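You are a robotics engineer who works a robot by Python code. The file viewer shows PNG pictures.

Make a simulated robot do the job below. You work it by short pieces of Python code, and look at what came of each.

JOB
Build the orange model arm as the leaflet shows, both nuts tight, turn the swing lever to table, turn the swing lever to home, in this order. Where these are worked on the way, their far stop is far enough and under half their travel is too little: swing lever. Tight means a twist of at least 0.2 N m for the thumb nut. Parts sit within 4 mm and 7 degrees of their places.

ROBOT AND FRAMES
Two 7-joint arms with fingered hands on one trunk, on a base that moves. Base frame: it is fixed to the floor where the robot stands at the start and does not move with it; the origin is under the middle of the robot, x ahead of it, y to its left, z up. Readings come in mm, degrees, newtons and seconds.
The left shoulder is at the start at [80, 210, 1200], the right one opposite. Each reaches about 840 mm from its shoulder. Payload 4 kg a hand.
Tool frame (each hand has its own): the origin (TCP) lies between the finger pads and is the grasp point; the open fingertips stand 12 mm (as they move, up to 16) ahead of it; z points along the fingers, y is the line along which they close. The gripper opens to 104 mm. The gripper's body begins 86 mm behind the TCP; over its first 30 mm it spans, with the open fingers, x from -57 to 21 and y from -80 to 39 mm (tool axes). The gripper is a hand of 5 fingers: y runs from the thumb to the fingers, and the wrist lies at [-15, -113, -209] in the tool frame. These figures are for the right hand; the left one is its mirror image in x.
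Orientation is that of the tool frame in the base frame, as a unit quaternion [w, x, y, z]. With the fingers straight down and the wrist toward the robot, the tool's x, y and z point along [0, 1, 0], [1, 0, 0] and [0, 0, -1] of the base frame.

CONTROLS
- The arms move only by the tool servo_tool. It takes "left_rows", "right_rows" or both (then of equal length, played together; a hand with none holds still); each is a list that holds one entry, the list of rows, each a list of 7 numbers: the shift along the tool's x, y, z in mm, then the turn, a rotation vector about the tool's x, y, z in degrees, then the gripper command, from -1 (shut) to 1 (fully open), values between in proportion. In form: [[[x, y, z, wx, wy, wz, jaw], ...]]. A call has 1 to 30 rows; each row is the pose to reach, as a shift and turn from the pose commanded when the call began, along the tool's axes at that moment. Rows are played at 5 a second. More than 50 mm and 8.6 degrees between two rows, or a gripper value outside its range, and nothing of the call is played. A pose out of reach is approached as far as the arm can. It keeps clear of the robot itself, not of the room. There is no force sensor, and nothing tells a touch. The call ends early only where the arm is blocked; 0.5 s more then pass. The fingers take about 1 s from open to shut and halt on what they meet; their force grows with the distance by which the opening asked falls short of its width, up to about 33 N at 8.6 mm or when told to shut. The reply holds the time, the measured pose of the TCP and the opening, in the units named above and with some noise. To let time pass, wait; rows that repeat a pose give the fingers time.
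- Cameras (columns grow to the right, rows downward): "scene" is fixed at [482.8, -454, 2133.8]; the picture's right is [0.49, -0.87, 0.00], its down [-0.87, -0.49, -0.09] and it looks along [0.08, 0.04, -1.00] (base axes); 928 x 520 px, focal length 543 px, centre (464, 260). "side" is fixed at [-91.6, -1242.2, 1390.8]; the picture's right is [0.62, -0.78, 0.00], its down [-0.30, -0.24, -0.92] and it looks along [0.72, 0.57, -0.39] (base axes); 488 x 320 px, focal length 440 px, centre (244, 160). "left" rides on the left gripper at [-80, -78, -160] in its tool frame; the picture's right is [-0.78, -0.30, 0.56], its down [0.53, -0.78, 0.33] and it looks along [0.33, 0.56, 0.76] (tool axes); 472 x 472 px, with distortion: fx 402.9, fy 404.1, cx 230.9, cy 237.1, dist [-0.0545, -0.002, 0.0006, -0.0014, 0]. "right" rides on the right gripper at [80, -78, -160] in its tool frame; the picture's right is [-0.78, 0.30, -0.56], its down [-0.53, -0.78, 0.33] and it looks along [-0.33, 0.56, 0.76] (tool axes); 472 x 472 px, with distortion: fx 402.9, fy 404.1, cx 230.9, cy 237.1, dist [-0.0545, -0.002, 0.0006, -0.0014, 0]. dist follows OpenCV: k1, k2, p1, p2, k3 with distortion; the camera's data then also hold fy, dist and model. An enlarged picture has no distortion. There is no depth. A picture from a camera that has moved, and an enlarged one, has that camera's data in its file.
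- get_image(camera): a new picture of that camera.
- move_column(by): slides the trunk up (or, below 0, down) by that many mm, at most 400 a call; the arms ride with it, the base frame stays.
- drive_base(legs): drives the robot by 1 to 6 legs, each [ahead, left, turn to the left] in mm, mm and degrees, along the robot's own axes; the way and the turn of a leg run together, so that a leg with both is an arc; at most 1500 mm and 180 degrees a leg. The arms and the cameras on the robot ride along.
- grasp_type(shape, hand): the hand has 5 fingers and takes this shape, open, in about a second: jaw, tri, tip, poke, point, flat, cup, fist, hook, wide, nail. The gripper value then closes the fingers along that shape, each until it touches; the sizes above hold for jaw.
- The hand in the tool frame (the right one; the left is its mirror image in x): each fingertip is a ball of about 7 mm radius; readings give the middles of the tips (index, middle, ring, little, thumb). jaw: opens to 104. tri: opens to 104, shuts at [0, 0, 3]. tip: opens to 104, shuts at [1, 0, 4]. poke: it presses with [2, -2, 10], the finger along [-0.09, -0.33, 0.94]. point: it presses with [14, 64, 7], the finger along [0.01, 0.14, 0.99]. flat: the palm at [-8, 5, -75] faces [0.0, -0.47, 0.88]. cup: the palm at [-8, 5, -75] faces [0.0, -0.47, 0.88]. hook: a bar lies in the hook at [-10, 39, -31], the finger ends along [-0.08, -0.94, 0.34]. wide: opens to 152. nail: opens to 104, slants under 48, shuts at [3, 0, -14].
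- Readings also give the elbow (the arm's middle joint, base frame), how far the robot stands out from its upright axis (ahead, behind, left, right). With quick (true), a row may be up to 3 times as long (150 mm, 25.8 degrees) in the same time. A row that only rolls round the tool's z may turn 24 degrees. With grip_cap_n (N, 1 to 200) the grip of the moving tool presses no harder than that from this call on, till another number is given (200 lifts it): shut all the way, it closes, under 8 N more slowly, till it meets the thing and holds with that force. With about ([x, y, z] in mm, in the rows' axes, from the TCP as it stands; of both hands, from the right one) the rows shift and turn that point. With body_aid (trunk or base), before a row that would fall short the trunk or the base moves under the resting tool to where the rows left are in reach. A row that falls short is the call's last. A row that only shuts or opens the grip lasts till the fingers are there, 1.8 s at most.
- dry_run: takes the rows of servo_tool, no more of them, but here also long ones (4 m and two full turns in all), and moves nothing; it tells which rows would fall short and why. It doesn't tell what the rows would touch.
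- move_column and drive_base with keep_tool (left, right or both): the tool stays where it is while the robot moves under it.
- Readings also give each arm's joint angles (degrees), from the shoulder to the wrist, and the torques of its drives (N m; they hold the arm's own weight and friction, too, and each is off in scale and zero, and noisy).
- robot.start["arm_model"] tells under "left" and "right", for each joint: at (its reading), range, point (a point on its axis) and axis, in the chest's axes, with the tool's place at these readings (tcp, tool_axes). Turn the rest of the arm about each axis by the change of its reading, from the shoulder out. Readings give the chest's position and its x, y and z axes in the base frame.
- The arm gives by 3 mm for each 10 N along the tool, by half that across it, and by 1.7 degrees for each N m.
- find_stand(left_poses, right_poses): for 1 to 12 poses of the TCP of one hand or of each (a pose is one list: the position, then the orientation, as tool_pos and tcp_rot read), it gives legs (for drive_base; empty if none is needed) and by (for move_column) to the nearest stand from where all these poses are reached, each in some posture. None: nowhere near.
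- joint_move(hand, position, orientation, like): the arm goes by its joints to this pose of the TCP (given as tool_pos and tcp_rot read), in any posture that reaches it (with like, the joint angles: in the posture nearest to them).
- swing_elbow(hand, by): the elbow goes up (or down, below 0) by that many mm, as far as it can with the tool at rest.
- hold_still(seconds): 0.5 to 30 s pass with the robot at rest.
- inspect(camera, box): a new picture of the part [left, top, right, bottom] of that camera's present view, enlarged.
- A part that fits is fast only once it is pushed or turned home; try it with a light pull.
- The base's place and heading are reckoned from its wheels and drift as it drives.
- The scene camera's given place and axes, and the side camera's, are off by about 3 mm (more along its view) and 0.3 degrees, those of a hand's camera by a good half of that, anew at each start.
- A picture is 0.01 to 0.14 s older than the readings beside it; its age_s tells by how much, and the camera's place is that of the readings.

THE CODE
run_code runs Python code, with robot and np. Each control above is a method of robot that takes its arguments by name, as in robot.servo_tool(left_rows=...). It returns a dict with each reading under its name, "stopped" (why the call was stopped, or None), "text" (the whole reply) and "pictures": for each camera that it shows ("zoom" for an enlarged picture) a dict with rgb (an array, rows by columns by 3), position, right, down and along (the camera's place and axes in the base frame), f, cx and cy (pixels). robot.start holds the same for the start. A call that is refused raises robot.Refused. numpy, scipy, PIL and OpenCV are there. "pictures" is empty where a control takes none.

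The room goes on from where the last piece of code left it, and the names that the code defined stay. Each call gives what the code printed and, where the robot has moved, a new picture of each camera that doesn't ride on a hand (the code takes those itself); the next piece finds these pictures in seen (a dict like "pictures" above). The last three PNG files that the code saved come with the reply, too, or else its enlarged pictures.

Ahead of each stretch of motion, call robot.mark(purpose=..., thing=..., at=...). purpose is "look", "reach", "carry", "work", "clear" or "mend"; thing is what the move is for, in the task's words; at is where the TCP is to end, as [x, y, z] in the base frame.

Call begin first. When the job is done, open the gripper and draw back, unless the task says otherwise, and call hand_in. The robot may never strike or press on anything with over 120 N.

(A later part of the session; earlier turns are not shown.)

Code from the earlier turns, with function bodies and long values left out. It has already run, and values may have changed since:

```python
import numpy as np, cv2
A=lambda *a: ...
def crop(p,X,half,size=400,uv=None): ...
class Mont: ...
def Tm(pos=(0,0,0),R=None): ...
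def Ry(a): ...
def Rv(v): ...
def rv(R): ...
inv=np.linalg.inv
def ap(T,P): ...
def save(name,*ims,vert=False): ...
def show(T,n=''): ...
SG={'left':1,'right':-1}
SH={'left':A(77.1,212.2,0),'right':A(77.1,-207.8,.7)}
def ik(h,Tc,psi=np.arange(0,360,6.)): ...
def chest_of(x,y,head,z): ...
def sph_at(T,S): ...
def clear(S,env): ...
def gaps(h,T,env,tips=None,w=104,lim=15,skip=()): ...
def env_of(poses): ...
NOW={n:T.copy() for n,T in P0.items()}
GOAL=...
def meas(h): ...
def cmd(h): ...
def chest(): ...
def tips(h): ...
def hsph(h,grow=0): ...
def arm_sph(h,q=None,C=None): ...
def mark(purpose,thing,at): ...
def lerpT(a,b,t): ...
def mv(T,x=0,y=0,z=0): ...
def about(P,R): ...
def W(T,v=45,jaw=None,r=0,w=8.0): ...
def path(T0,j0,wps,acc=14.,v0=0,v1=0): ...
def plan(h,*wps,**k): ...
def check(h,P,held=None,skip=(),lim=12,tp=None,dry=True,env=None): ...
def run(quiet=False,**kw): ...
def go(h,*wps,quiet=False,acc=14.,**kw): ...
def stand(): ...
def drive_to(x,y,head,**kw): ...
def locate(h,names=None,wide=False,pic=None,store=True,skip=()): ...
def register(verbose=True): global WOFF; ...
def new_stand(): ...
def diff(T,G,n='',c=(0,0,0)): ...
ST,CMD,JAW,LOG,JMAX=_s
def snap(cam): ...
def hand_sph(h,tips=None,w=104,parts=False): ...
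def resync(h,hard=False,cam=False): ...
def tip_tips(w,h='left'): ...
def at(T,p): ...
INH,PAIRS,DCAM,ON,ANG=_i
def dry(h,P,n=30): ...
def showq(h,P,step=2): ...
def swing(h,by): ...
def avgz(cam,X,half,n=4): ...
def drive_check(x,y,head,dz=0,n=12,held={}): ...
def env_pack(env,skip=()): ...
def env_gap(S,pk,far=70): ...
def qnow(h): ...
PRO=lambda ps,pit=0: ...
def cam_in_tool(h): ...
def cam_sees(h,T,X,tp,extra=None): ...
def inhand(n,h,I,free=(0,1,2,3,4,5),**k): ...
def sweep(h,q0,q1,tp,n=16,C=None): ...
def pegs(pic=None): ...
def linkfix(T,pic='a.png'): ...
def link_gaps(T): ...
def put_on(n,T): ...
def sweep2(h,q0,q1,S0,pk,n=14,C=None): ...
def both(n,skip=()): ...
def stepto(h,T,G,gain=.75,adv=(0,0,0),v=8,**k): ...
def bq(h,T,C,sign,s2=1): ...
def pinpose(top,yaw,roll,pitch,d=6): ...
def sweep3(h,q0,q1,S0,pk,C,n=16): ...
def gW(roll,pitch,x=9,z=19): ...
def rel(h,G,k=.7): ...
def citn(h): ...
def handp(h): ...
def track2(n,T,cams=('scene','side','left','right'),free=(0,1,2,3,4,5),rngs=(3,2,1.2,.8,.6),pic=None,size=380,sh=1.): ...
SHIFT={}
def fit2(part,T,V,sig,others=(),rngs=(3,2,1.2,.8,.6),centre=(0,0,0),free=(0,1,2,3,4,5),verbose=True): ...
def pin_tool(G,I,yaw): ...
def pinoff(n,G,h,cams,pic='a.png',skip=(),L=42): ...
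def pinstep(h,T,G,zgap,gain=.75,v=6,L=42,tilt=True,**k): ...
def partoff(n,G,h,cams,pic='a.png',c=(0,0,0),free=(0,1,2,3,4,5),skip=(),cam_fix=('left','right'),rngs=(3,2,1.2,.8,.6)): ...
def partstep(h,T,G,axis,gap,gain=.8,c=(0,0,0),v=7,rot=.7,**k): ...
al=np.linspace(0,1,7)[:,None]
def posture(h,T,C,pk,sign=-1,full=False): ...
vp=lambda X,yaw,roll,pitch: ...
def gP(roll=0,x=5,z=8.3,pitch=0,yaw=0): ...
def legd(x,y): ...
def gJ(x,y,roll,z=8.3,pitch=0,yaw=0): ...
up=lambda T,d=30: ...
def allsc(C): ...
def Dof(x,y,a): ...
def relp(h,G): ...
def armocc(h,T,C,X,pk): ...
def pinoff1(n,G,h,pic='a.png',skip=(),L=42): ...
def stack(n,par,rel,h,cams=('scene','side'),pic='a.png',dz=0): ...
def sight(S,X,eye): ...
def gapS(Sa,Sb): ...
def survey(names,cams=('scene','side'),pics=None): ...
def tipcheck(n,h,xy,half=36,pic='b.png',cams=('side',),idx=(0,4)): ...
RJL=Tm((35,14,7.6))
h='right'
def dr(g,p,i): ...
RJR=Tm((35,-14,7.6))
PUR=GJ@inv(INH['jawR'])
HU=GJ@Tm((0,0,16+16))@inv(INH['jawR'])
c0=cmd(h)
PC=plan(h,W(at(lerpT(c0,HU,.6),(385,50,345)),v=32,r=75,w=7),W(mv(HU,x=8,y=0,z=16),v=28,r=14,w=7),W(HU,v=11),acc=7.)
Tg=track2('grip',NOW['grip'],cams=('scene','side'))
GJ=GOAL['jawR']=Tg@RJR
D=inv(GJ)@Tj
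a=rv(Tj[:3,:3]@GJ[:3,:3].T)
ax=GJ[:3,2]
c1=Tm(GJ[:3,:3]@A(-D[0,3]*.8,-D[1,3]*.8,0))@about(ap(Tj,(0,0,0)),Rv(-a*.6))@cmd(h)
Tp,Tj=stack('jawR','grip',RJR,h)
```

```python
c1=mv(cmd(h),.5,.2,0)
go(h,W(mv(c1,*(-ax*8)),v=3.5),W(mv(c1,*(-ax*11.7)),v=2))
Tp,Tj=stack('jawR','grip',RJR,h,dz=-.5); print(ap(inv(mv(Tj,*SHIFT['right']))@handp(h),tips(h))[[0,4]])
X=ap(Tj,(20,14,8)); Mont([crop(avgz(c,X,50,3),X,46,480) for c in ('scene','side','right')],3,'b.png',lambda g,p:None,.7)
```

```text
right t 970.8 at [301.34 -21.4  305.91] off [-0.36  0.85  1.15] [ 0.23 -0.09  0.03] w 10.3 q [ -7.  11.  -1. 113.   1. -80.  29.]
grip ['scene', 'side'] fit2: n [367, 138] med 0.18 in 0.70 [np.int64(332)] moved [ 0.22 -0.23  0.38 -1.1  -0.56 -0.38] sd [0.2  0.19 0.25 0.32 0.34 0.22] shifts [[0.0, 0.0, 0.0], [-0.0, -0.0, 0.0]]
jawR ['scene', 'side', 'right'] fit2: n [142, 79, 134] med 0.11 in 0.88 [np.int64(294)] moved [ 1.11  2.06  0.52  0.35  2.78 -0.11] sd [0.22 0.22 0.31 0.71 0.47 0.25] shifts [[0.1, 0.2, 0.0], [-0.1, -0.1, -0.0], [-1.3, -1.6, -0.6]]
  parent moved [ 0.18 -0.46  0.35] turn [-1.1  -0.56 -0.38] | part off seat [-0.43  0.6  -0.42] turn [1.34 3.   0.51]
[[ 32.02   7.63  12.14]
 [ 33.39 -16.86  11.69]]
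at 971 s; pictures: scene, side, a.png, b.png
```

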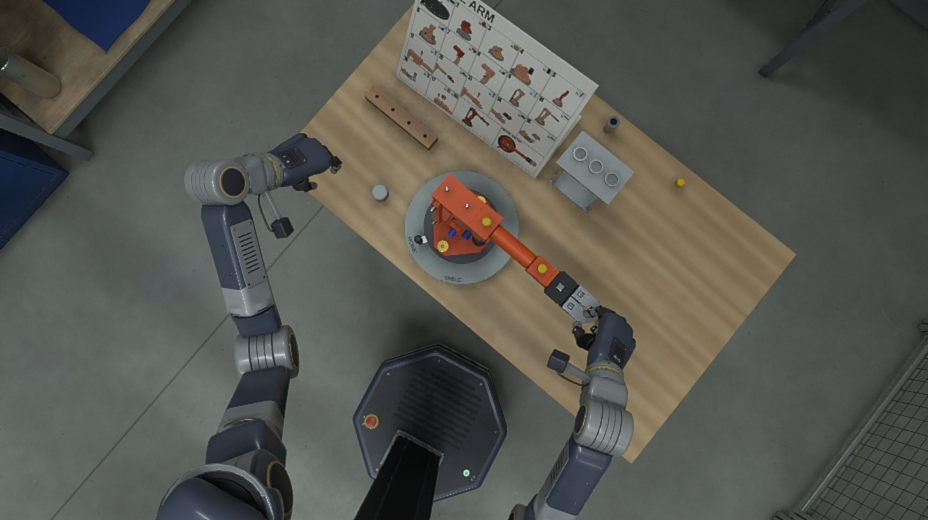

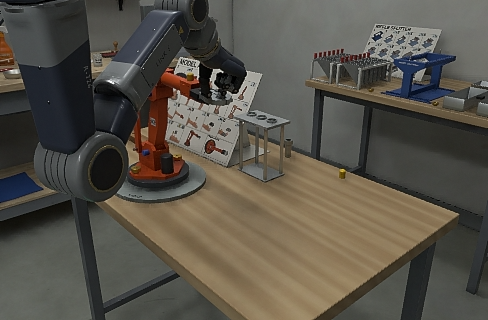

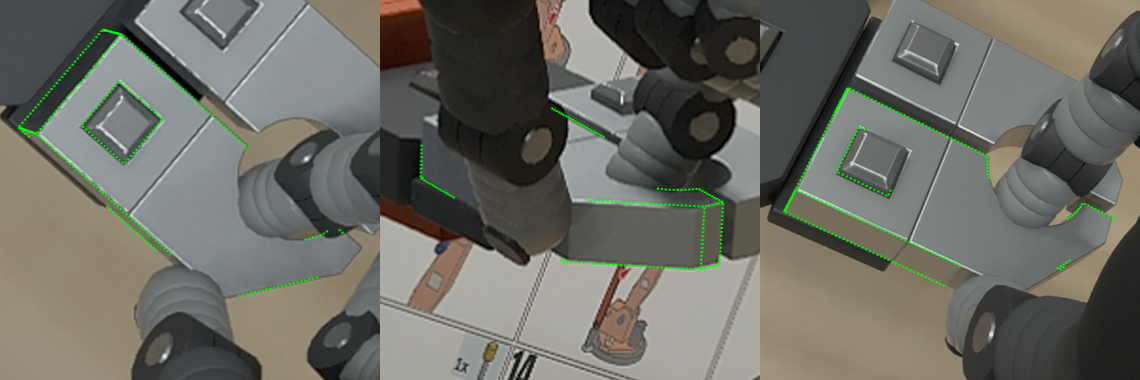

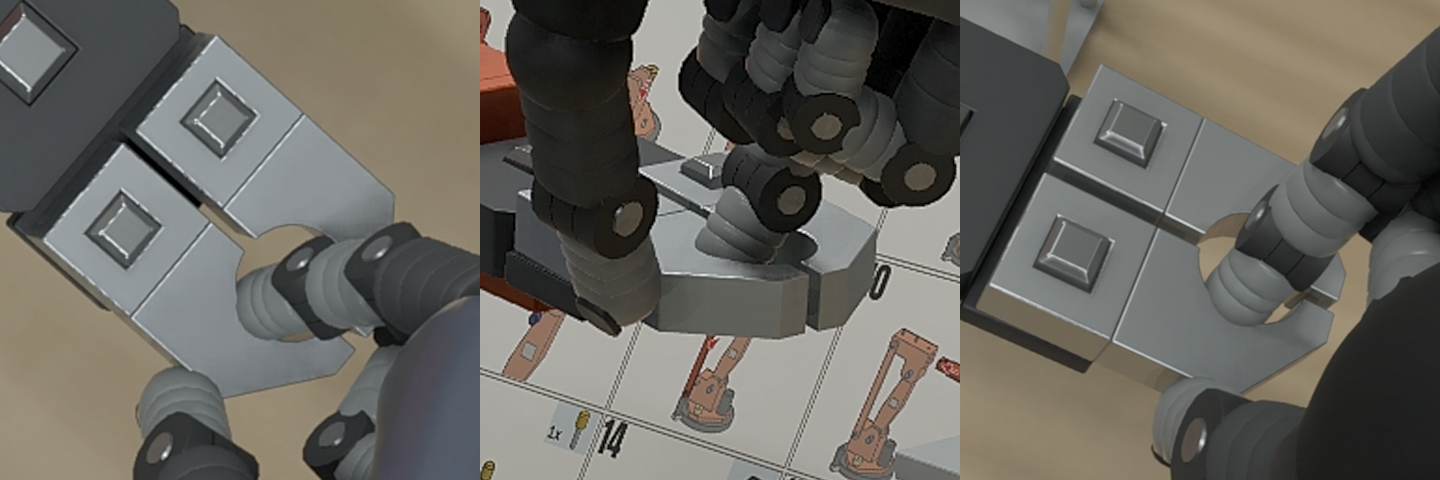

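```python
put_on('jawR',NOW['grip']@RJR@Tm((0,0,.5),Ry(2.8))); pkN=env_pack(env_of({k:v for k,v in NOW.items() if k!='vial'}))
def hang(h,T,C,pk,span=30):
    """the hanging posture: its margin, and the least room for elbows within span degrees of it"""
    Tc=inv(C)@T; ps=np.arange(0,360,6.); r=ik(h,Tc,ps)
    if r is None: return None
    Q,m,E=r; n=len(ps); i0=E[:n,2].argmin(); idx=(i0+np.arange(-span//6,span//6+1))%n
    Sw=ap(C,SH[h]); Ww=ap(T,(15*SG[h],-113.5,-209.25)); Ew=ap(C,E[idx]); P=np.concatenate([Sw*(1-al)+Ew[:,None]*al,Ew[:,None]*(1-al)+Ww*al],1); rr=np.r_[np.linspace(62,55,7),np.linspace(52,40,7)]
    g=env_gap(np.c_[P.reshape(-1,3),np.tile(rr,len(idx))],pk,far=120).reshape(len(idx),-1).min(1)
    k=[j for j in (i0,i0+n,i0+2*n,i0+3*n) if Q[j,5]<0 and Q[j,1]>0]; j=k[0] if k else i0
    return Q[j].round(),round(m[j]),round(g[len(idx)//2]),round(g.min())
VX=A(117.5,407.4,53)
out=[]
for yaw in (50,62):
  T=vp(VX,yaw,0,0); print(yaw,gaps('right',T,env_of(NOW),tip_tips(45,'right'),lim=60,skip=('vial',)),ap(T,(-15,-113.5,-209.25)).round())
  for a in (15,25,35):
    for x in (240,270,300):
      for y in (-250,-275,-300):
        if legd(x,y)<335: continue
        for z in (1300,1350,1400):
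            r=hang('right',T,chest_of(x,y,a,z),pkN)
            if r: out.append((min(r[1],r[3]*.8),yaw,x,y,a,z,r))
out.sort(key=lambda o:-o[0])
for o in out[:14]: print(o[1:])
```

```text
50 {'table': (46.0, 'tip'), 'leaf': (38.5, 'palm'), 'stab': (22.3, 'wrist')} [214. 346. 266.]
62 {'table': (46.0, 'tip'), 'leaf': (38.7, 'palm'), 'stab': (29.5, 'cam')} [225. 367. 266.]
(50, 300, -275, 25, 1400, (array([ -3.,  55.,  -0.,  11.,  24., -34., -38.]), 9, 19, 11))
(62, 240, -275, 25, 1400, (array([  5.,  51.,   0.,  19.,  34., -46., -61.]), 17, 18, 11))
(62, 270, -300, 35, 1400, (array([ 15.,  51.,   0.,  19.,  34., -46., -61.]), 17, 18, 11))
(50, 270, -250, 15, 1400, (array([-12.,  57.,  -0.,   9.,  25., -34., -40.]), 7, 19, 14))
(62, 270, -275, 25, 1400, (array([  2.,  57.,   0.,   9.,  35., -41., -61.]), 7, 31, 25))
(62, 300, -300, 35, 1400, (array([ 12.,  57.,   0.,   9.,  35., -41., -61.]), 7, 31, 25))
(62, 270, -250, 25, 1400, (array([  1.,  47.,   0.,  27.,  30., -47., -54.]), 25, 14, 8))
(62, 300, -275, 35, 1400, (array([ 11.,  47.,   0.,  27.,  31., -47., -54.]), 25, 14, 8))
(62, 240, -275, 15, 1350, (array([ -6.,  63.,  -0.,   7.,  33., -46., -59.]), 5, 11, 11))
(62, 240, -250, 15, 1400, (array([ -7.,  58.,  -0.,   6.,  37., -40., -63.]), 4, 32, 27))
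(62, 270, -300, 25, 1350, (array([  3.,  61.,   0.,  11.,  32., -47., -57.]), 9, 10, 5))
(62, 240, -300, 35, 1400, (array([ 19.,  48.,   0.,  25.,  34., -50., -63.]), 23, 7, 3))
(50, 240, -300, 25, 1400, (array([  4.,  55.,   0.,  13.,  29., -38., -48.]), 11, 2, 1))
(62, 270, -250, 15, 1350, (array([-10.,  57.,  -0.,  18.,  29., -48., -51.]), 16, 12, -1))
at 971 s; pictures: none, as the robot has not moved
```

```python
print({k:v for k,v in ST.items() if 'stand' in k or 'extent' in k or 'reach' in k or 'ahead' in k})
def swv(h,T,C,pk):
    Tc=inv(C)@T; ps=np.arange(0,360,10.); r=ik(h,Tc,ps)
    if r is None: return None
    Q,m,E=r; n=len(ps); i0=E[:n,2].argmin(); ks=np.arange(-11,12); idx=(i0+ks)%n
    if E[idx[14],1]*SG[h]<E[idx[8],1]*SG[h]: idx=idx[::-1]
    Sw=ap(C,SH[h]); Ww=ap(T,(15*SG[h],-113.5,-209.25)); Ew=ap(C,E[idx]); P=np.concatenate([Sw*(1-al)+Ew[:,None]*al,Ew[:,None]*(1-al)+Ww*al],1); rr=np.r_[np.linspace(62,55,7),np.linspace(52,40,7)]
    g=env_gap(np.c_[P.reshape(-1,3),np.tile(rr,len(idx))],pk,far=120).reshape(len(idx),-1).min(1)
    J=[[j for j in (i,i+n,i+2*n,i+3*n) if Q[j,5]<0 and Q[j,1]>0][0] for i in idx]
    return ks*10,g,m[J],Q[J],Ew
out=[]
for yaw in (55,68):
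  T=vp(VX,yaw,0,0)
  for a in (5,15,25,35):
    for x in (250,275,300):
      for y in (-225,-255,-285,-315):
        if legd(x,y)<335: continue
        for z in (1280,1340,1400):
            r=swv('right',T,chest_of(x,y,a,z),pkN)
            if r is None: continue
            k,g,m,Q,E=r; ok=(g>35)&(m>18)
            if ok.any(): out.append((k[ok].min(),-round(g[ok].max()),yaw,x,y,a,z,k[ok].max(),round(Q[0,3]),round(g[11])))
out.sort()
for o in out[:12]: print(o)
print()
for o in sorted([o for o in out if o[8]>40 and o[0]>=0])[:12]: print(o)
```

```text
{'stands out': [555.0, 270.0, 541.0, 281.0]}
(np.int64(-110), -50, 55, 250, -315, 35, 1340, np.int64(110), 37, -36)
(np.int64(-110), -50, 55, 250, -315, 35, 1400, np.int64(110), 21, 2)
(np.int64(-110), -50, 55, 250, -285, 25, 1340, np.int64(110), 35, -17)
(np.int64(-110), -50, 55, 250, -285, 35, 1340, np.int64(110), 49, -28)
(np.int64(-110), -50, 55, 250, -285, 35, 1400, np.int64(110), 36, -10)
(np.int64(-110), -50, 55, 250, -255, 25, 1340, np.int64(110), 46, -22)
(np.int64(-110), -50, 55, 250, -255, 25, 1400, np.int64(110), 33, 1)
(np.int64(-110), -50, 55, 250, -255, 35, 1340, np.int64(110), 58, -28)
(np.int64(-110), -50, 55, 250, -255, 35, 1400, np.int64(110), 47, -22)
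(np.int64(-110), -50, 55, 250, -225, 15, 1340, np.int64(110), 42, -8)
(np.int64(-110), -50, 55, 250, -225, 15, 1400, np.int64(110), 28, 11)
(np.int64(-110), -50, 55, 250, -225, 25, 1340, np.int64(110), 56, -16)

(np.int64(30), -50, 55, 275, -225, 15, 1280, np.int64(110), 47, 13)
(np.int64(40), -50, 55, 250, -225, 15, 1280, np.int64(110), 52, -2)
(np.int64(40), -50, 55, 275, -255, 25, 1280, np.int64(110), 52, -2)
(np.int64(40), -50, 68, 250, -225, 15, 1280, np.int64(110), 44, -3)
(np.int64(40), -50, 68, 275, -255, 25, 1280, np.int64(110), 44, -4)
(np.int64(40), -50, 68, 275, -225, 25, 1280, np.int64(110), 55, 4)
(np.int64(50), -50, 55, 250, -255, 15, 1280, np.int64(110), 41, -7)
(np.int64(50), -50, 55, 275, -285, 25, 1280, np.int64(110), 41, -8)
(np.int64(50), -50, 55, 275, -225, 25, 1280, np.int64(110), 61, 3)
(np.int64(50), -50, 55, 300, -285, 35, 1280, np.int64(110), 51, -7)
(np.int64(60), -50, 68, 300, -285, 35, 1280, np.int64(110), 43, -8)
(np.int64(70), -50, 55, 250, -255, 25, 1280, np.int64(110), 55, -18)
at 971 s; pictures: none, as the robot has not moved
```

```python
for S,z,yaw in [((275,-285,25),1300,58),((275,-255,22),1340,58),((275,-235,17),1340,58),((275,-235,17),1380,58),((275,-255,22),1380,58)]:
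    k,g,m,Q,E=swv('right',vp(VX,yaw,0,0),chest_of(*S,z),pkN); print(S,z,'J4',round(Q[0,3]),'legd',round(legd(*S[:2]))); print('   room',dict(zip(k[11::2].tolist(),g[11::2].round().tolist()))); print('   marg',m[11::2].round().tolist(),Q[19].round(),E[19].round())
```

```text
(275, -285, 25) 1300 J4 36 legd 362
   room {0: -10.0, 20: 11.0, 40: 28.0, 60: 35.0, 80: 38.0, 100: 50.0}
   marg [34.0, 34.0, 34.0, 34.0, 34.0, 34.0] [ 20.  69. -87.  36.  90. -40. -25.] [429. 156. 340.]
(275, -255, 22) 1340 J4 36 legd 350
   room {0: -4.0, 20: 15.0, 40: 31.0, 60: 39.0, 80: 50.0, 100: 50.0}
   marg [34.0, 34.0, 34.0, 34.0, 34.0, 34.0] [ 16.  64. -88.  36.  88. -35. -23.] [433. 169. 361.]
(275, -235, 17) 1340 J4 35 legd 343
   room {0: 3.0, 20: 23.0, 40: 38.0, 60: 46.0, 80: 50.0, 100: 50.0}
   marg [33.0, 33.0, 33.0, 33.0, 33.0, 33.0] [ 10.  64. -88.  35.  87. -35. -21.] [437. 173. 361.]
(275, -235, 17) 1380 J4 25 legd 343
   room {0: 15.0, 20: 30.0, 40: 45.0, 60: 50.0, 80: 50.0, 100: 50.0}
   marg [23.0, 23.0, 23.0, 23.0, 23.0, 23.0] [  4.  61. -87.  25.  94. -31. -32.] [415. 163. 385.]
(275, -255, 22) 1380 J4 26 legd 350
   room {0: 6.0, 20: 25.0, 40: 40.0, 60: 50.0, 80: 50.0, 100: 50.0}
   marg [24.0, 24.0, 24.0, 24.0, 24.0, 24.0] [ 11.  61. -87.  26.  95. -32. -34.] [411. 159. 385.]
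at 971 s; pictures: none, as the robot has not moved
```

```python
h='right'; c0=cmd(h); Rj=NOW['grip'][:3,:3]; c1=mv(c0,*(Rj@A(0,-1.6,1.0))); c2=mv(c1,*(Rj@A(2,2.5,22))); c3=mv(c1,*(Rj@A(22,14,58)))
P=[(lerpT(c0,c1,.4),16),(c1,21),(c1,21)]+path(c1,21,[W(c2,v=9,r=8),W(c3,v=22,jaw=30)])
print(dry(h,P))
mark('clear','gripper jaw',c3)
run(right=P); resync(h)
Tg=track2('grip',NOW['grip'],cams=('scene','side')); show(Tg); put_on('grip',Tg)
for n,R_,pic in(('jawR',RJR,'a.png'),('jawL',RJL,'b.png')):
    Tj=track2(n,Tg@R_@Tm((0,0,.5),Ry(2.8)),cams=('scene','side'),pic=pic,size=420); D=inv(Tg@R_)@Tj; print(n,'on plate',D[:3,3],rv(D)); put_on(n,Tj)
```

```text
every row is in reach
right t 973.6 at [329.14 -12.19 362.8 ] off [-0.35 -1.29  1.33] [ 0.23 -0.09  0.03] w 28.6 q [ -3.  20.   2. 116.   5. -93.  24.]
grip ['scene', 'side'] fit2: n [387, 296] med 0.15 in 0.72 [np.int64(467)] moved [ 0.24 -0.37 -0.45 -0.28  0.25 -0.02] sd [0.2  0.19 0.22 0.22 0.18 0.15] shifts [[0.1, 0.1, 0.0], [-0.1, -0.1, -0.0]]
 pos [233.47  -2.73 293.03] ypr [-1.53  5.67  0.04]
jawR ['scene', 'side'] fit2: n [207, 205] med 0.11 in 0.83 [np.int64(327)] moved [-0.35  0.26 -0.31  0.41 -0.63 -0.11] sd [0.21 0.19 0.23 0.35 0.24 0.2 ] shifts [[0.1, 0.1, 0.0], [-0.1, -0.1, -0.0]]
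jawR on plate [-0.27  0.32 -0.06] [ 0.44  2.18 -0.06]
jawL ['scene', 'side'] fit2: n [203, 171] med 0.10 in 0.89 [np.int64(322)] moved [-0.43  0.08  0.11  0.23  0.03  0.36] sd [0.2  0.19 0.23 0.38 0.26 0.2 ] shifts [[0.1, 0.1, 0.0], [-0.1, -0.1, -0.0]]
jawL on plate [-0.44 -0.05  0.58] [0.18 2.83 0.38]
at 974 s; pictures: scene, side, a.png, b.png
```

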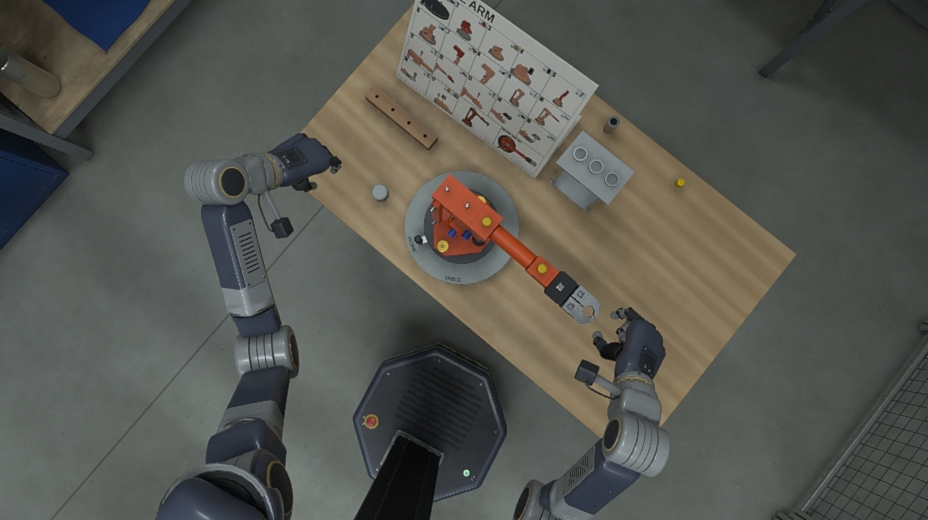

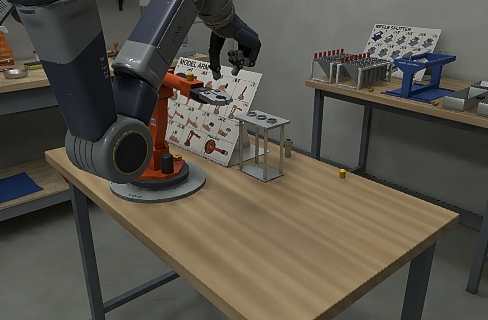

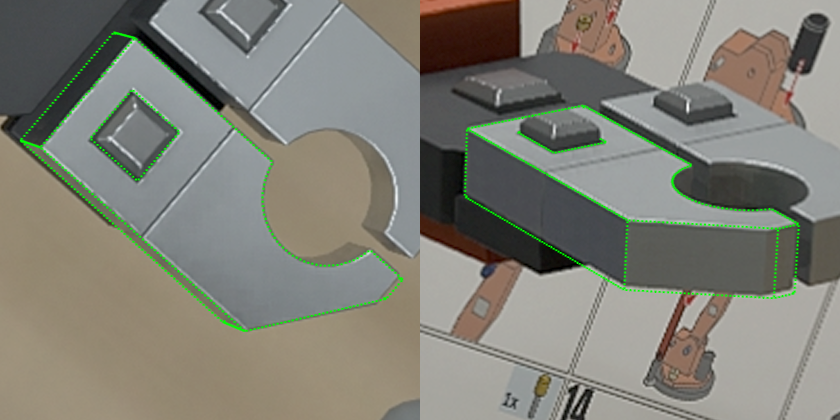

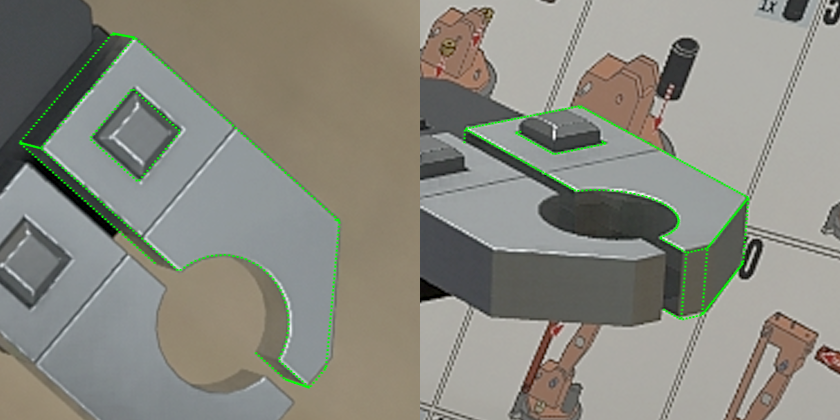

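```python
S6=(275,-262,22); Z6=1345; D6=Dof(*S6); dz6=Z6-ST['chest position'][2]
Tv=track2('vial',NOW['vial'],cams=('scene','side'),free=(0,1)); diff(Tv,NOW['vial']); NOW['vial']=Tv
PKV=vp(A(Tv[0,3],Tv[1,3],53.3),58,0,0); TRp=inv(D6)@mv(PKV,x=8,z=62-dz6); print(TRp[:3,3])
h='right'; pk=env_pack(env_of(NOW)); q0=qnow(h); S0=hand_sph(h,tips(h))
k,g,m,Q,E=swv(h,TRp,chest(),pk)
for i in (17,19,20):
    s=sweep3(h,q0,Q[i],S0,pk,chest()); print(k[i],Q[i].round(),'dev',round(s['dev']),'sink',round(s['sink']),s['g'].round().astype(int))
qt=Q[19]; print(s['X'][::3].round())
# the drive and descent with that posture
S=np.vstack([sph_at(TRp,hand_sph(h,tip_tips(45,h))),arm_sph(h,qt)]); SL=np.vstack([hsph('left'),arm_sph('left')]); S0_=stand()
for s_ in np.linspace(0,1,6):
    D=lerpT(S0_,D6@S0_,s_)@inv(S0_); print(round(s_,1),{n:round(float(v.min())) for n,v in clear(sph_at(D,S),env_of(NOW)).items() if v.min()<70},{n:round(float(v.min())) for n,v in clear(sph_at(D,SL),env_of(NOW)).items() if v.min()<70})
for dz in (-40,-80,dz6):
    D=Tm((0,0,dz))@D6; print(round(dz),{n:round(float(v.min())) for n,v in clear(sph_at(D,S),env_of(NOW)).items() if v.min()<70},{n:round(float(v.min())) for n,v in clear(sph_at(D,SL),env_of(NOW)).items() if v.min()<70})
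print((Tm((0,0,dz6))@D6@meas('left'))[:3,3])
```

```text
vial ['scene', 'side'] fit2: n [161, 126] med 0.10 in 0.76 [np.int64(211)] moved [0.04 0.07] sd [0.18 0.2 ] shifts [[0.0, 0.1, 0.0], [-0.0, -0.1, -0.0]]
 off [0.04 0.07 0.  ] turn [0. 0. 0.]
[257.99 157.88 234.85]
60 [ 19.  63. -68.  43.  68. -48. -21.] dev 145 sink 0 [48 45 36 31 24  5 -6 -6 -6 -3  4 17 25 35 46 49]
80 [ 21.  70. -88.  43.  85. -41. -19.] dev 198 sink 0 [ 48  48  42  29  23  26  21  15   0 -18 -20 -10  11  24  40  49]
90 [ 21.  73. -97.  43.  95. -37. -19.] dev 225 sink 0 [ 48  49  45  35  38  36  28  10  -4 -14 -15 -24  -3  20  36  49]
[[328. -14. 365.]
 [192.  -8. 380.]
 [110. -24. 363.]
 [ 91. -16. 313.]
 [139.  45. 257.]
 [259. 159. 236.]]
0.0 {'stab': 48, 'wrist': 66, 'grip': 66, 'jawL': 59, 'yel1': 64} {}
0.2 {'stab': 48, 'wrist': 64, 'grip': 69, 'jawL': 69, 'tube': 70} {}
0.4 {'stab': 48} {}
0.6 {'leaf': 68, 'stab': 48} {}
0.8 {'leaf': 41, 'stab': 48} {}
1.0 {'leaf': 58} {}
-40 {'leaf': 45, 'stab': 63} {}
-80 {'leaf': 43, 'stab': 63} {}
-116 {'leaf': 42, 'stab': 49, 'vial': 49} {}
[-306.94   48.02  175.65]
at 974 s; pictures: 4438_zoom.png, 4440_zoom.png
```

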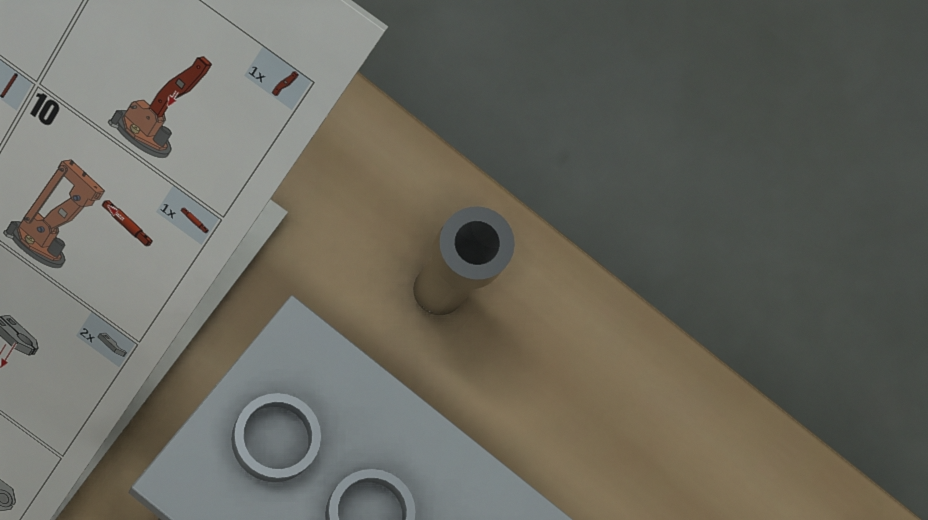

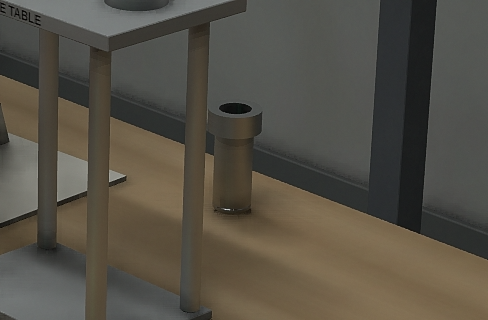

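```python
c0=cmd(h); TRp=mv(TRp,z=8)
P=plan(h,W(at(lerpT(c0,TRp,.5),(320,115,352)),v=42,r=70,jaw=38),W(TRp,v=40,jaw=45))
check(h,P,tp=lambda j:tip_tips(j,h),lim=60); showq(h,P,2)
k,g,m,Q,E=swv(h,TRp,chest(),pk); print(g.round()); print(E[11].round(),E[19].round(),E[3].round())
```

```text
right 10 rows; margin 23 end q [ -2.  51.  -0.  44.  22. -65. -38.] gaps {'grip/tip': (39.1, 3), 'jawR/tip': (43.6, 2), 'jawL/tip': (37.8, 3), 'wrist/tip': (58.7, 2), 'jawR/th': (46.7, 3), 'grip/th': (45.2, 4), 'jawL/th': (41.0, 4), 'stab/tip': (56.4, 9)}
  dry: every row is in reach
   [329.  -5. 361.] [ -1  21   0 114   6 -92  23] 23
   [325.  45. 358.] [  2  30   0 101  12 -89  10] 26
   [313. 104. 338.] [  3  39   0  81  17 -82  -8] 33
   [284. 140. 289.] [  1  45   0  62  20 -73 -25] 42
   [261. 156. 248.] [ -2  50   0  47  22 -66 -37] 45
[113. 113. 113. 113. 113. 108. 100.  89.  81.  75.  81.  81.  85.  90. 101. 110. 113. 113. 113. 113. 113. 113. 113.]
[ 423. -195.  406.] [ 542. -133.  510.] [ 290. -195.  510.]
at 974 s; pictures: scene, side
```

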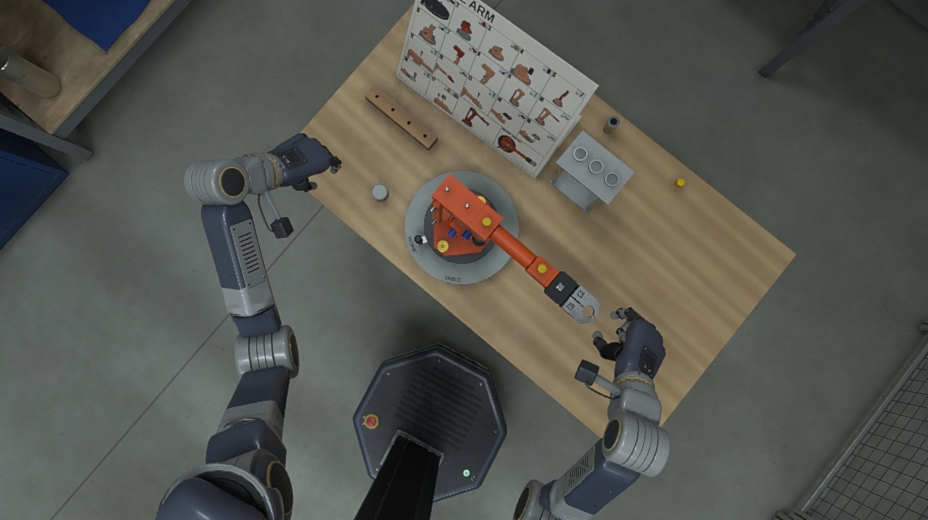

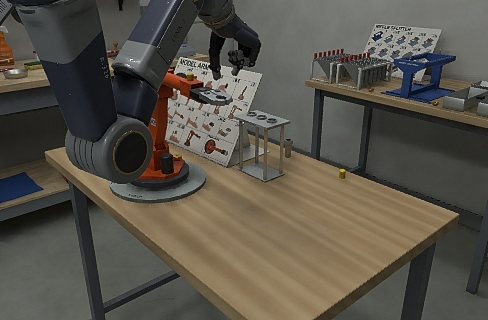

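```python
mark('reach','vial',PKV)
run(right=P)
swing(h,110); resync(h,hard=True)
dz6=Z6-ST['chest position'][2]
drive_check(*S6,dz=dz6)
```

```text
right t 976.1 at [259.77 158.6  243.  ] off [1.79 0.72 0.15] [-0.14 -0.08 -0.26] w 43.8 q [  0.  50.  -6.  46.  25. -65. -36.]
elbow None [ 22.  71. -90.  46.  86. -41. -15.] t 978.4 off [2.09 1.28 0.45] [-0.11  0.03 -0.26]
left ends at [-307.   48.  177.]
right ends at [127. 409. 128.]
{('right', 'stab'): (51, 15), ('right', 'leaf'): (43, 10), ('right', 'vial'): (58, 15)}
at 978 s; pictures: scene, side
```

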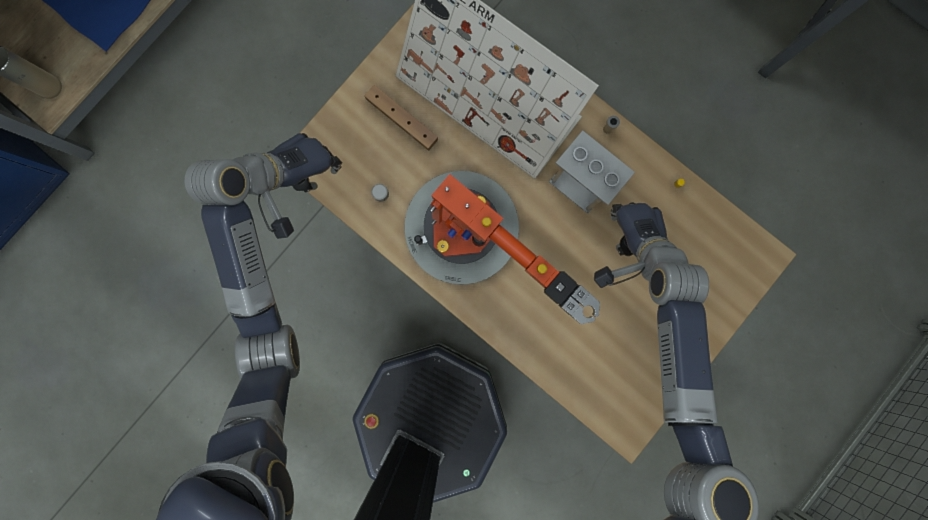

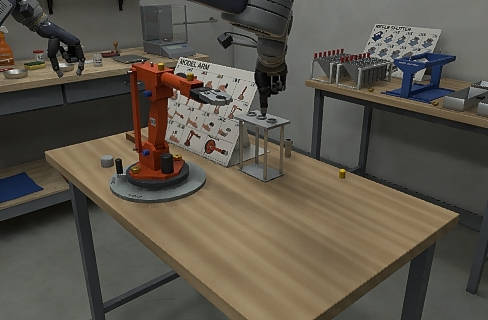

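```python
drive_to(*S6)
new_stand(); DCAM.clear()
locate('left',wide=True); locate('right',wide=True); 
save('a.png',snap('left')['rgb'],snap('right')['rgb'])
```

```text
drove [258.37 -63.14] 9.867316236571417 stopped None now [ 272.77 -275.79] 21.932683585066627
nothing seen
right sees ['vial'] n 170 med 0.07 in 0.78 delta [-2.01  1.13  0.08 -1.   -0.23 -0.12] sd [0.33 0.97 3.26 0.52 0.48 4.27]
at 981 s; pictures: scene, side, a.png
```

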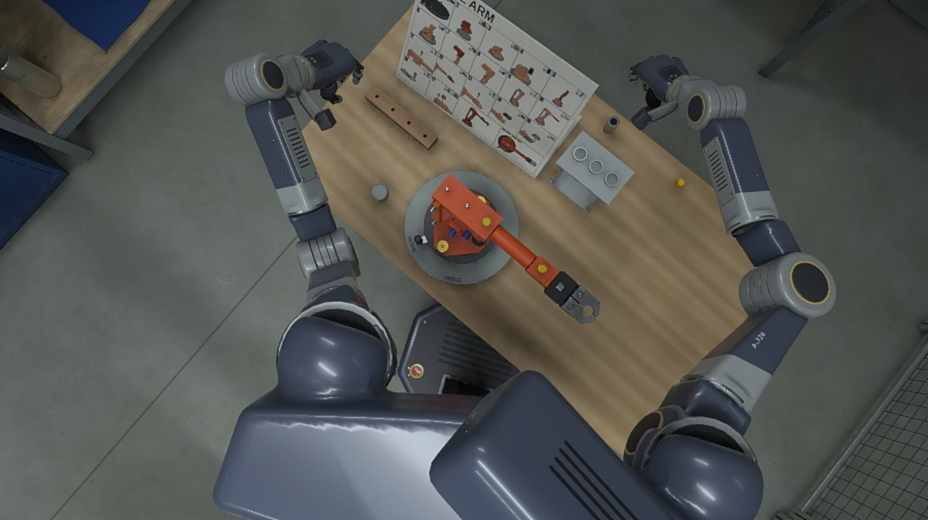

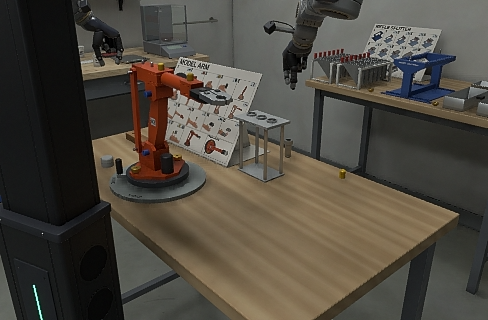

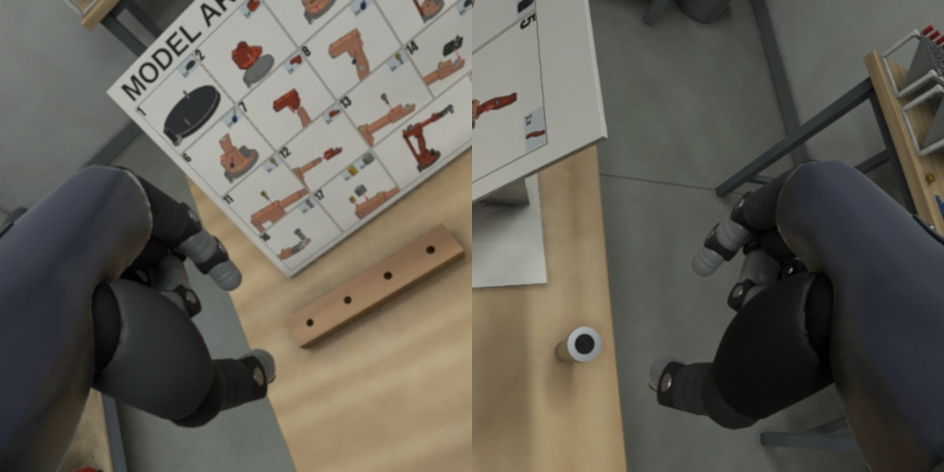

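```python
import inspect as _I, types
import dis
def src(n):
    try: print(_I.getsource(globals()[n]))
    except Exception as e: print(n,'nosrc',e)
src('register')
ps=[snap(c) for c in ('scene','side','left','right')]
from PIL import Image
Image.fromarray(ps[0]['rgb']).resize((1392,780)).save('a.png')
Image.fromarray(ps[1]['rgb']).resize((976,640)).save('b.png')
Image.fromarray(np.hstack([ps[2]['rgb'],ps[3]['rgb']])).save('c.png')
print(np.round(cmd('right'),2),np.round(meas('right'),2))
print(np.round(NOW['vial'],2),np.round(NOW['gcap'],2),np.round(NOW['ycap'],2))
```

```text
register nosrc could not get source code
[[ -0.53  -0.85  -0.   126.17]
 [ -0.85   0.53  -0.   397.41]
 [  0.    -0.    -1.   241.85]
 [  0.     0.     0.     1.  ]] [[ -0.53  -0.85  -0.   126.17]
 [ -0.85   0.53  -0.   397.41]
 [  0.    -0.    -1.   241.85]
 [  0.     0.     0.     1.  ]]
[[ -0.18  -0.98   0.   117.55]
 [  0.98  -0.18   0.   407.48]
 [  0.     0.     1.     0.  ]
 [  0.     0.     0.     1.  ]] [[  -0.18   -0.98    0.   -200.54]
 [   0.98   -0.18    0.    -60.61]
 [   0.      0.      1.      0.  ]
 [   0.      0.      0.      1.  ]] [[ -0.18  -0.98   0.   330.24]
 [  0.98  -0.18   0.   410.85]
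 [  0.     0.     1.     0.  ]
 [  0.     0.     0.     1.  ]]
at 981 s; pictures: a.png, b.png, c.png
```

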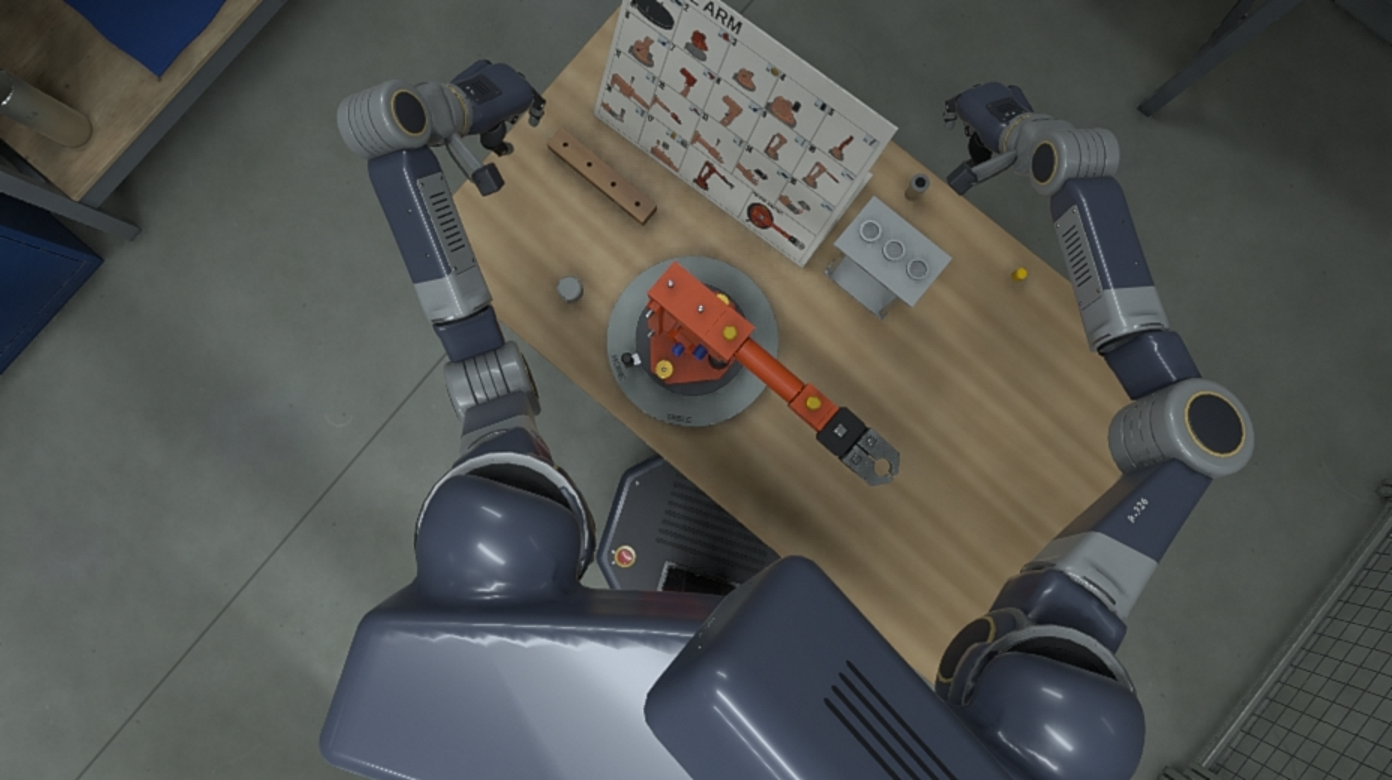

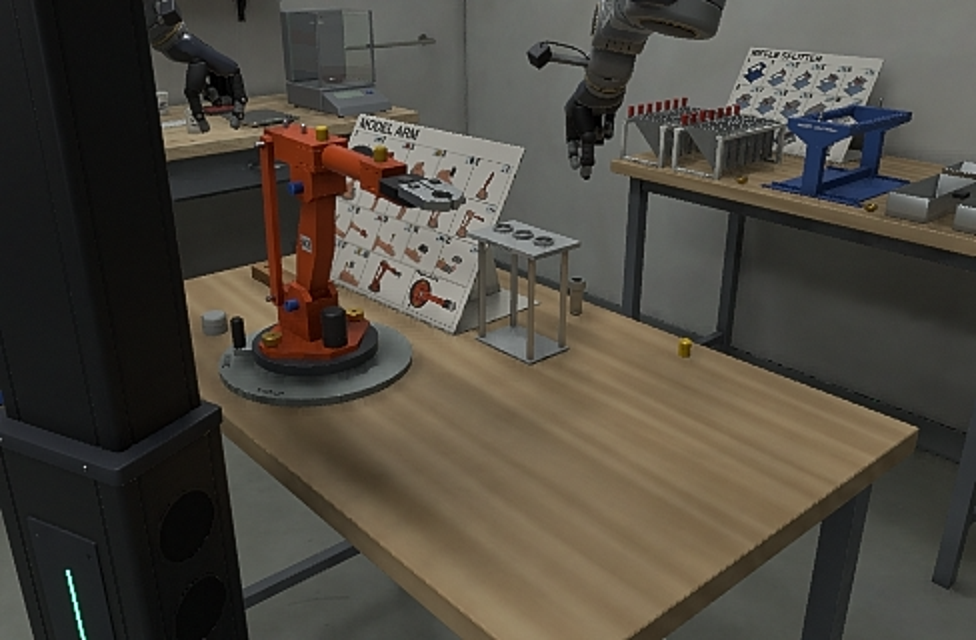

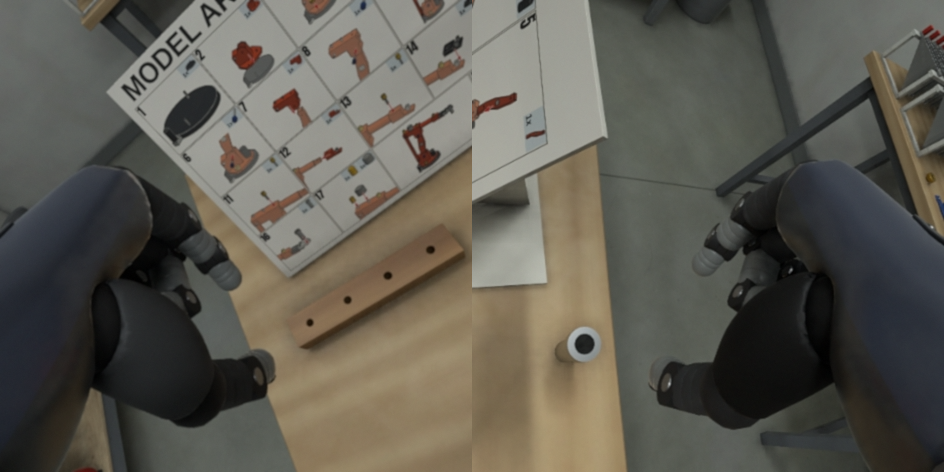

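```python
ims=[]
for box in ([245,205,335,295],[310,160,410,260],[385,90,472,177]):
    acc=[]
    for i in range(4):
        r=robot.inspect(camera='left',box=box); acc.append(r['pictures']['zoom']['rgb'].astype(float))
    ims.append(np.array(Image.fromarray(np.mean(acc,0).astype(np.uint8)).rotate(-33,Image.BICUBIC).resize((700,700),Image.LANCZOS)))
Image.fromarray(np.hstack(ims[:2])).save('a.png')
Image.fromarray(ims[2]).save('b.png')
```

```text
at 981 s; pictures: a.png, b.png
```

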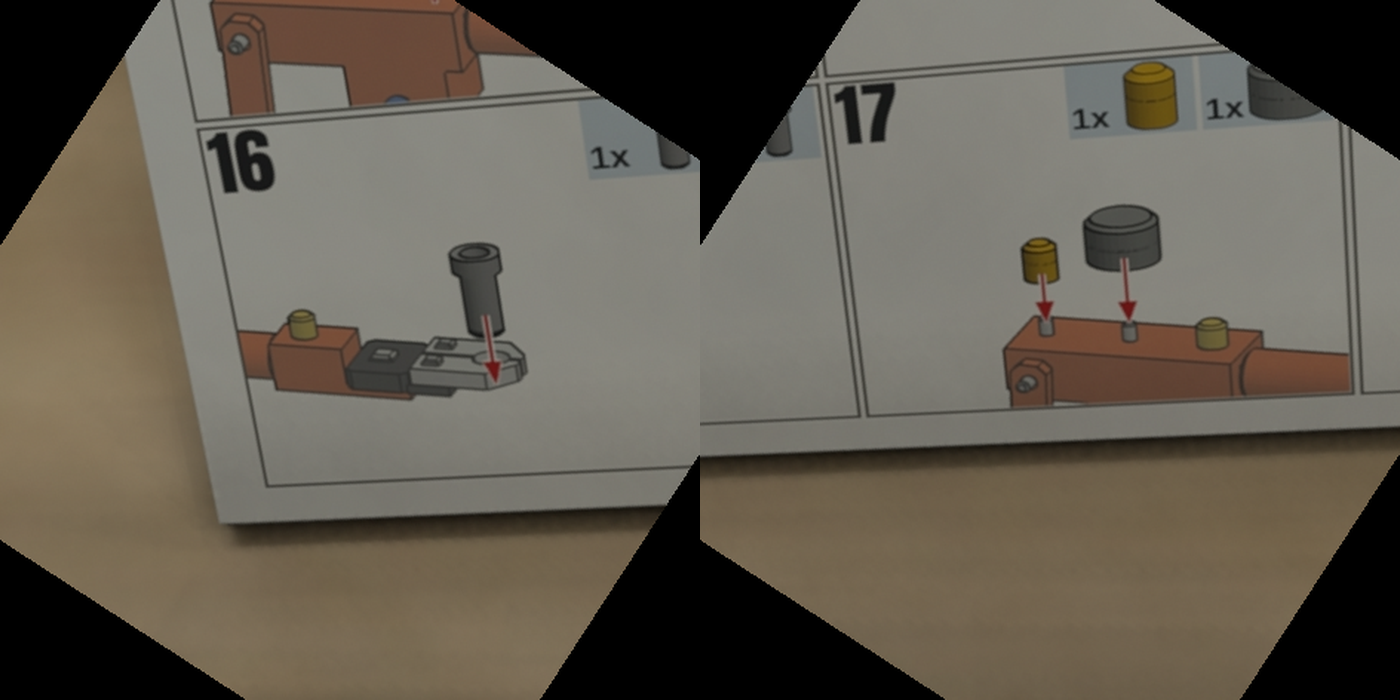

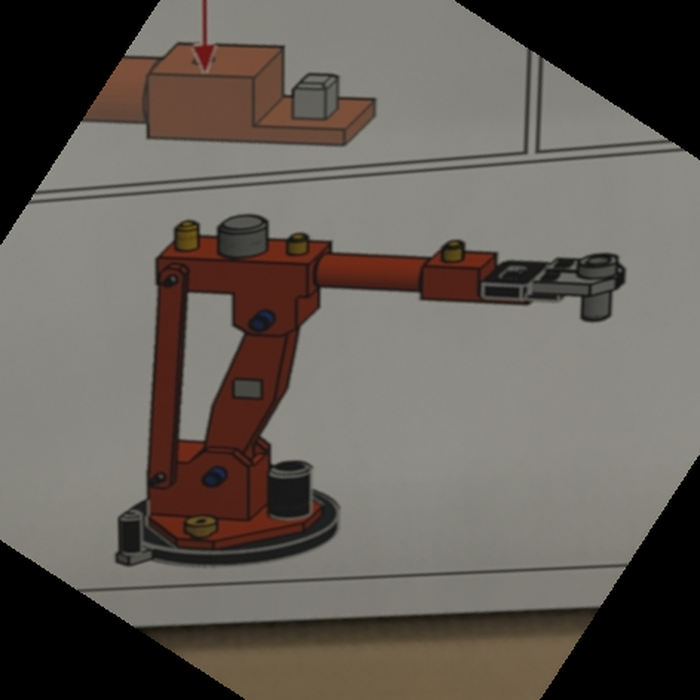

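```python
register()
resync('right',hard=True); resync('left',hard=True)
print(np.round(cmd('right'),2)); print(np.round(cmd('left'),2))
print(np.round(chest(),2))
print(np.round(PKV,2))
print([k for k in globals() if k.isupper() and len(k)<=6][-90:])
```

```text
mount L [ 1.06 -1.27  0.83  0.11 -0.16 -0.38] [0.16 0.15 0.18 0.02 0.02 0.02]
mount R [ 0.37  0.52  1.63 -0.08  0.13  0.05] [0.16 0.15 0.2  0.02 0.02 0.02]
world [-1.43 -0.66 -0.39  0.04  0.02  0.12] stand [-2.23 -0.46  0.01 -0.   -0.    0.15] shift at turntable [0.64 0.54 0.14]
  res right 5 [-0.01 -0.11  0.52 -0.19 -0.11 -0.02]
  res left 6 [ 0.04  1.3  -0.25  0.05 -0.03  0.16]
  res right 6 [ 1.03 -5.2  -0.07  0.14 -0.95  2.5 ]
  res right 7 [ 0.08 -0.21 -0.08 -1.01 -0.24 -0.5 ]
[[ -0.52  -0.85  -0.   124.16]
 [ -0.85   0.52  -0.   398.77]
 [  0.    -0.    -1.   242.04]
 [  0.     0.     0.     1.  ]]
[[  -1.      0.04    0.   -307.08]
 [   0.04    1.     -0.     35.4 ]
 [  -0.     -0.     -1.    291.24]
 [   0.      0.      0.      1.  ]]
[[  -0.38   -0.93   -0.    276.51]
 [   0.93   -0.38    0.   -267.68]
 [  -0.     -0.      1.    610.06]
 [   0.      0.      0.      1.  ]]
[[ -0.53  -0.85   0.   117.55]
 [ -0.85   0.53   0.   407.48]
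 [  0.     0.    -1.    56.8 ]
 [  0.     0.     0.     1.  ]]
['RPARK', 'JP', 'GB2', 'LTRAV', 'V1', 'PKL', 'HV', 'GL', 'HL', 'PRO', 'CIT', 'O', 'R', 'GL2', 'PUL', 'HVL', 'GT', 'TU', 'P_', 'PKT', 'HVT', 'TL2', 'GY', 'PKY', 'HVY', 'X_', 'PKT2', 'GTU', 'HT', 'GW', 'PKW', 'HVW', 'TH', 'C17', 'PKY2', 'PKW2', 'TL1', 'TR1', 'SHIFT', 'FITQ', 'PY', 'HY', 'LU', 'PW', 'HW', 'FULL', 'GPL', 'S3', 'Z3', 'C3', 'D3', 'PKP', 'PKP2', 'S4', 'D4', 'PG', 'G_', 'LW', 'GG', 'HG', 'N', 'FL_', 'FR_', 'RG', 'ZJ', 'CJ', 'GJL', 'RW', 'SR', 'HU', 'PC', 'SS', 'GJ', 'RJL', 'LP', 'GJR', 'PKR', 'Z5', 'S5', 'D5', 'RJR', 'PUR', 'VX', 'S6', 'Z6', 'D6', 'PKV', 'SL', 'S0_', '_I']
at 981 s; pictures: none, as the robot has not moved
```

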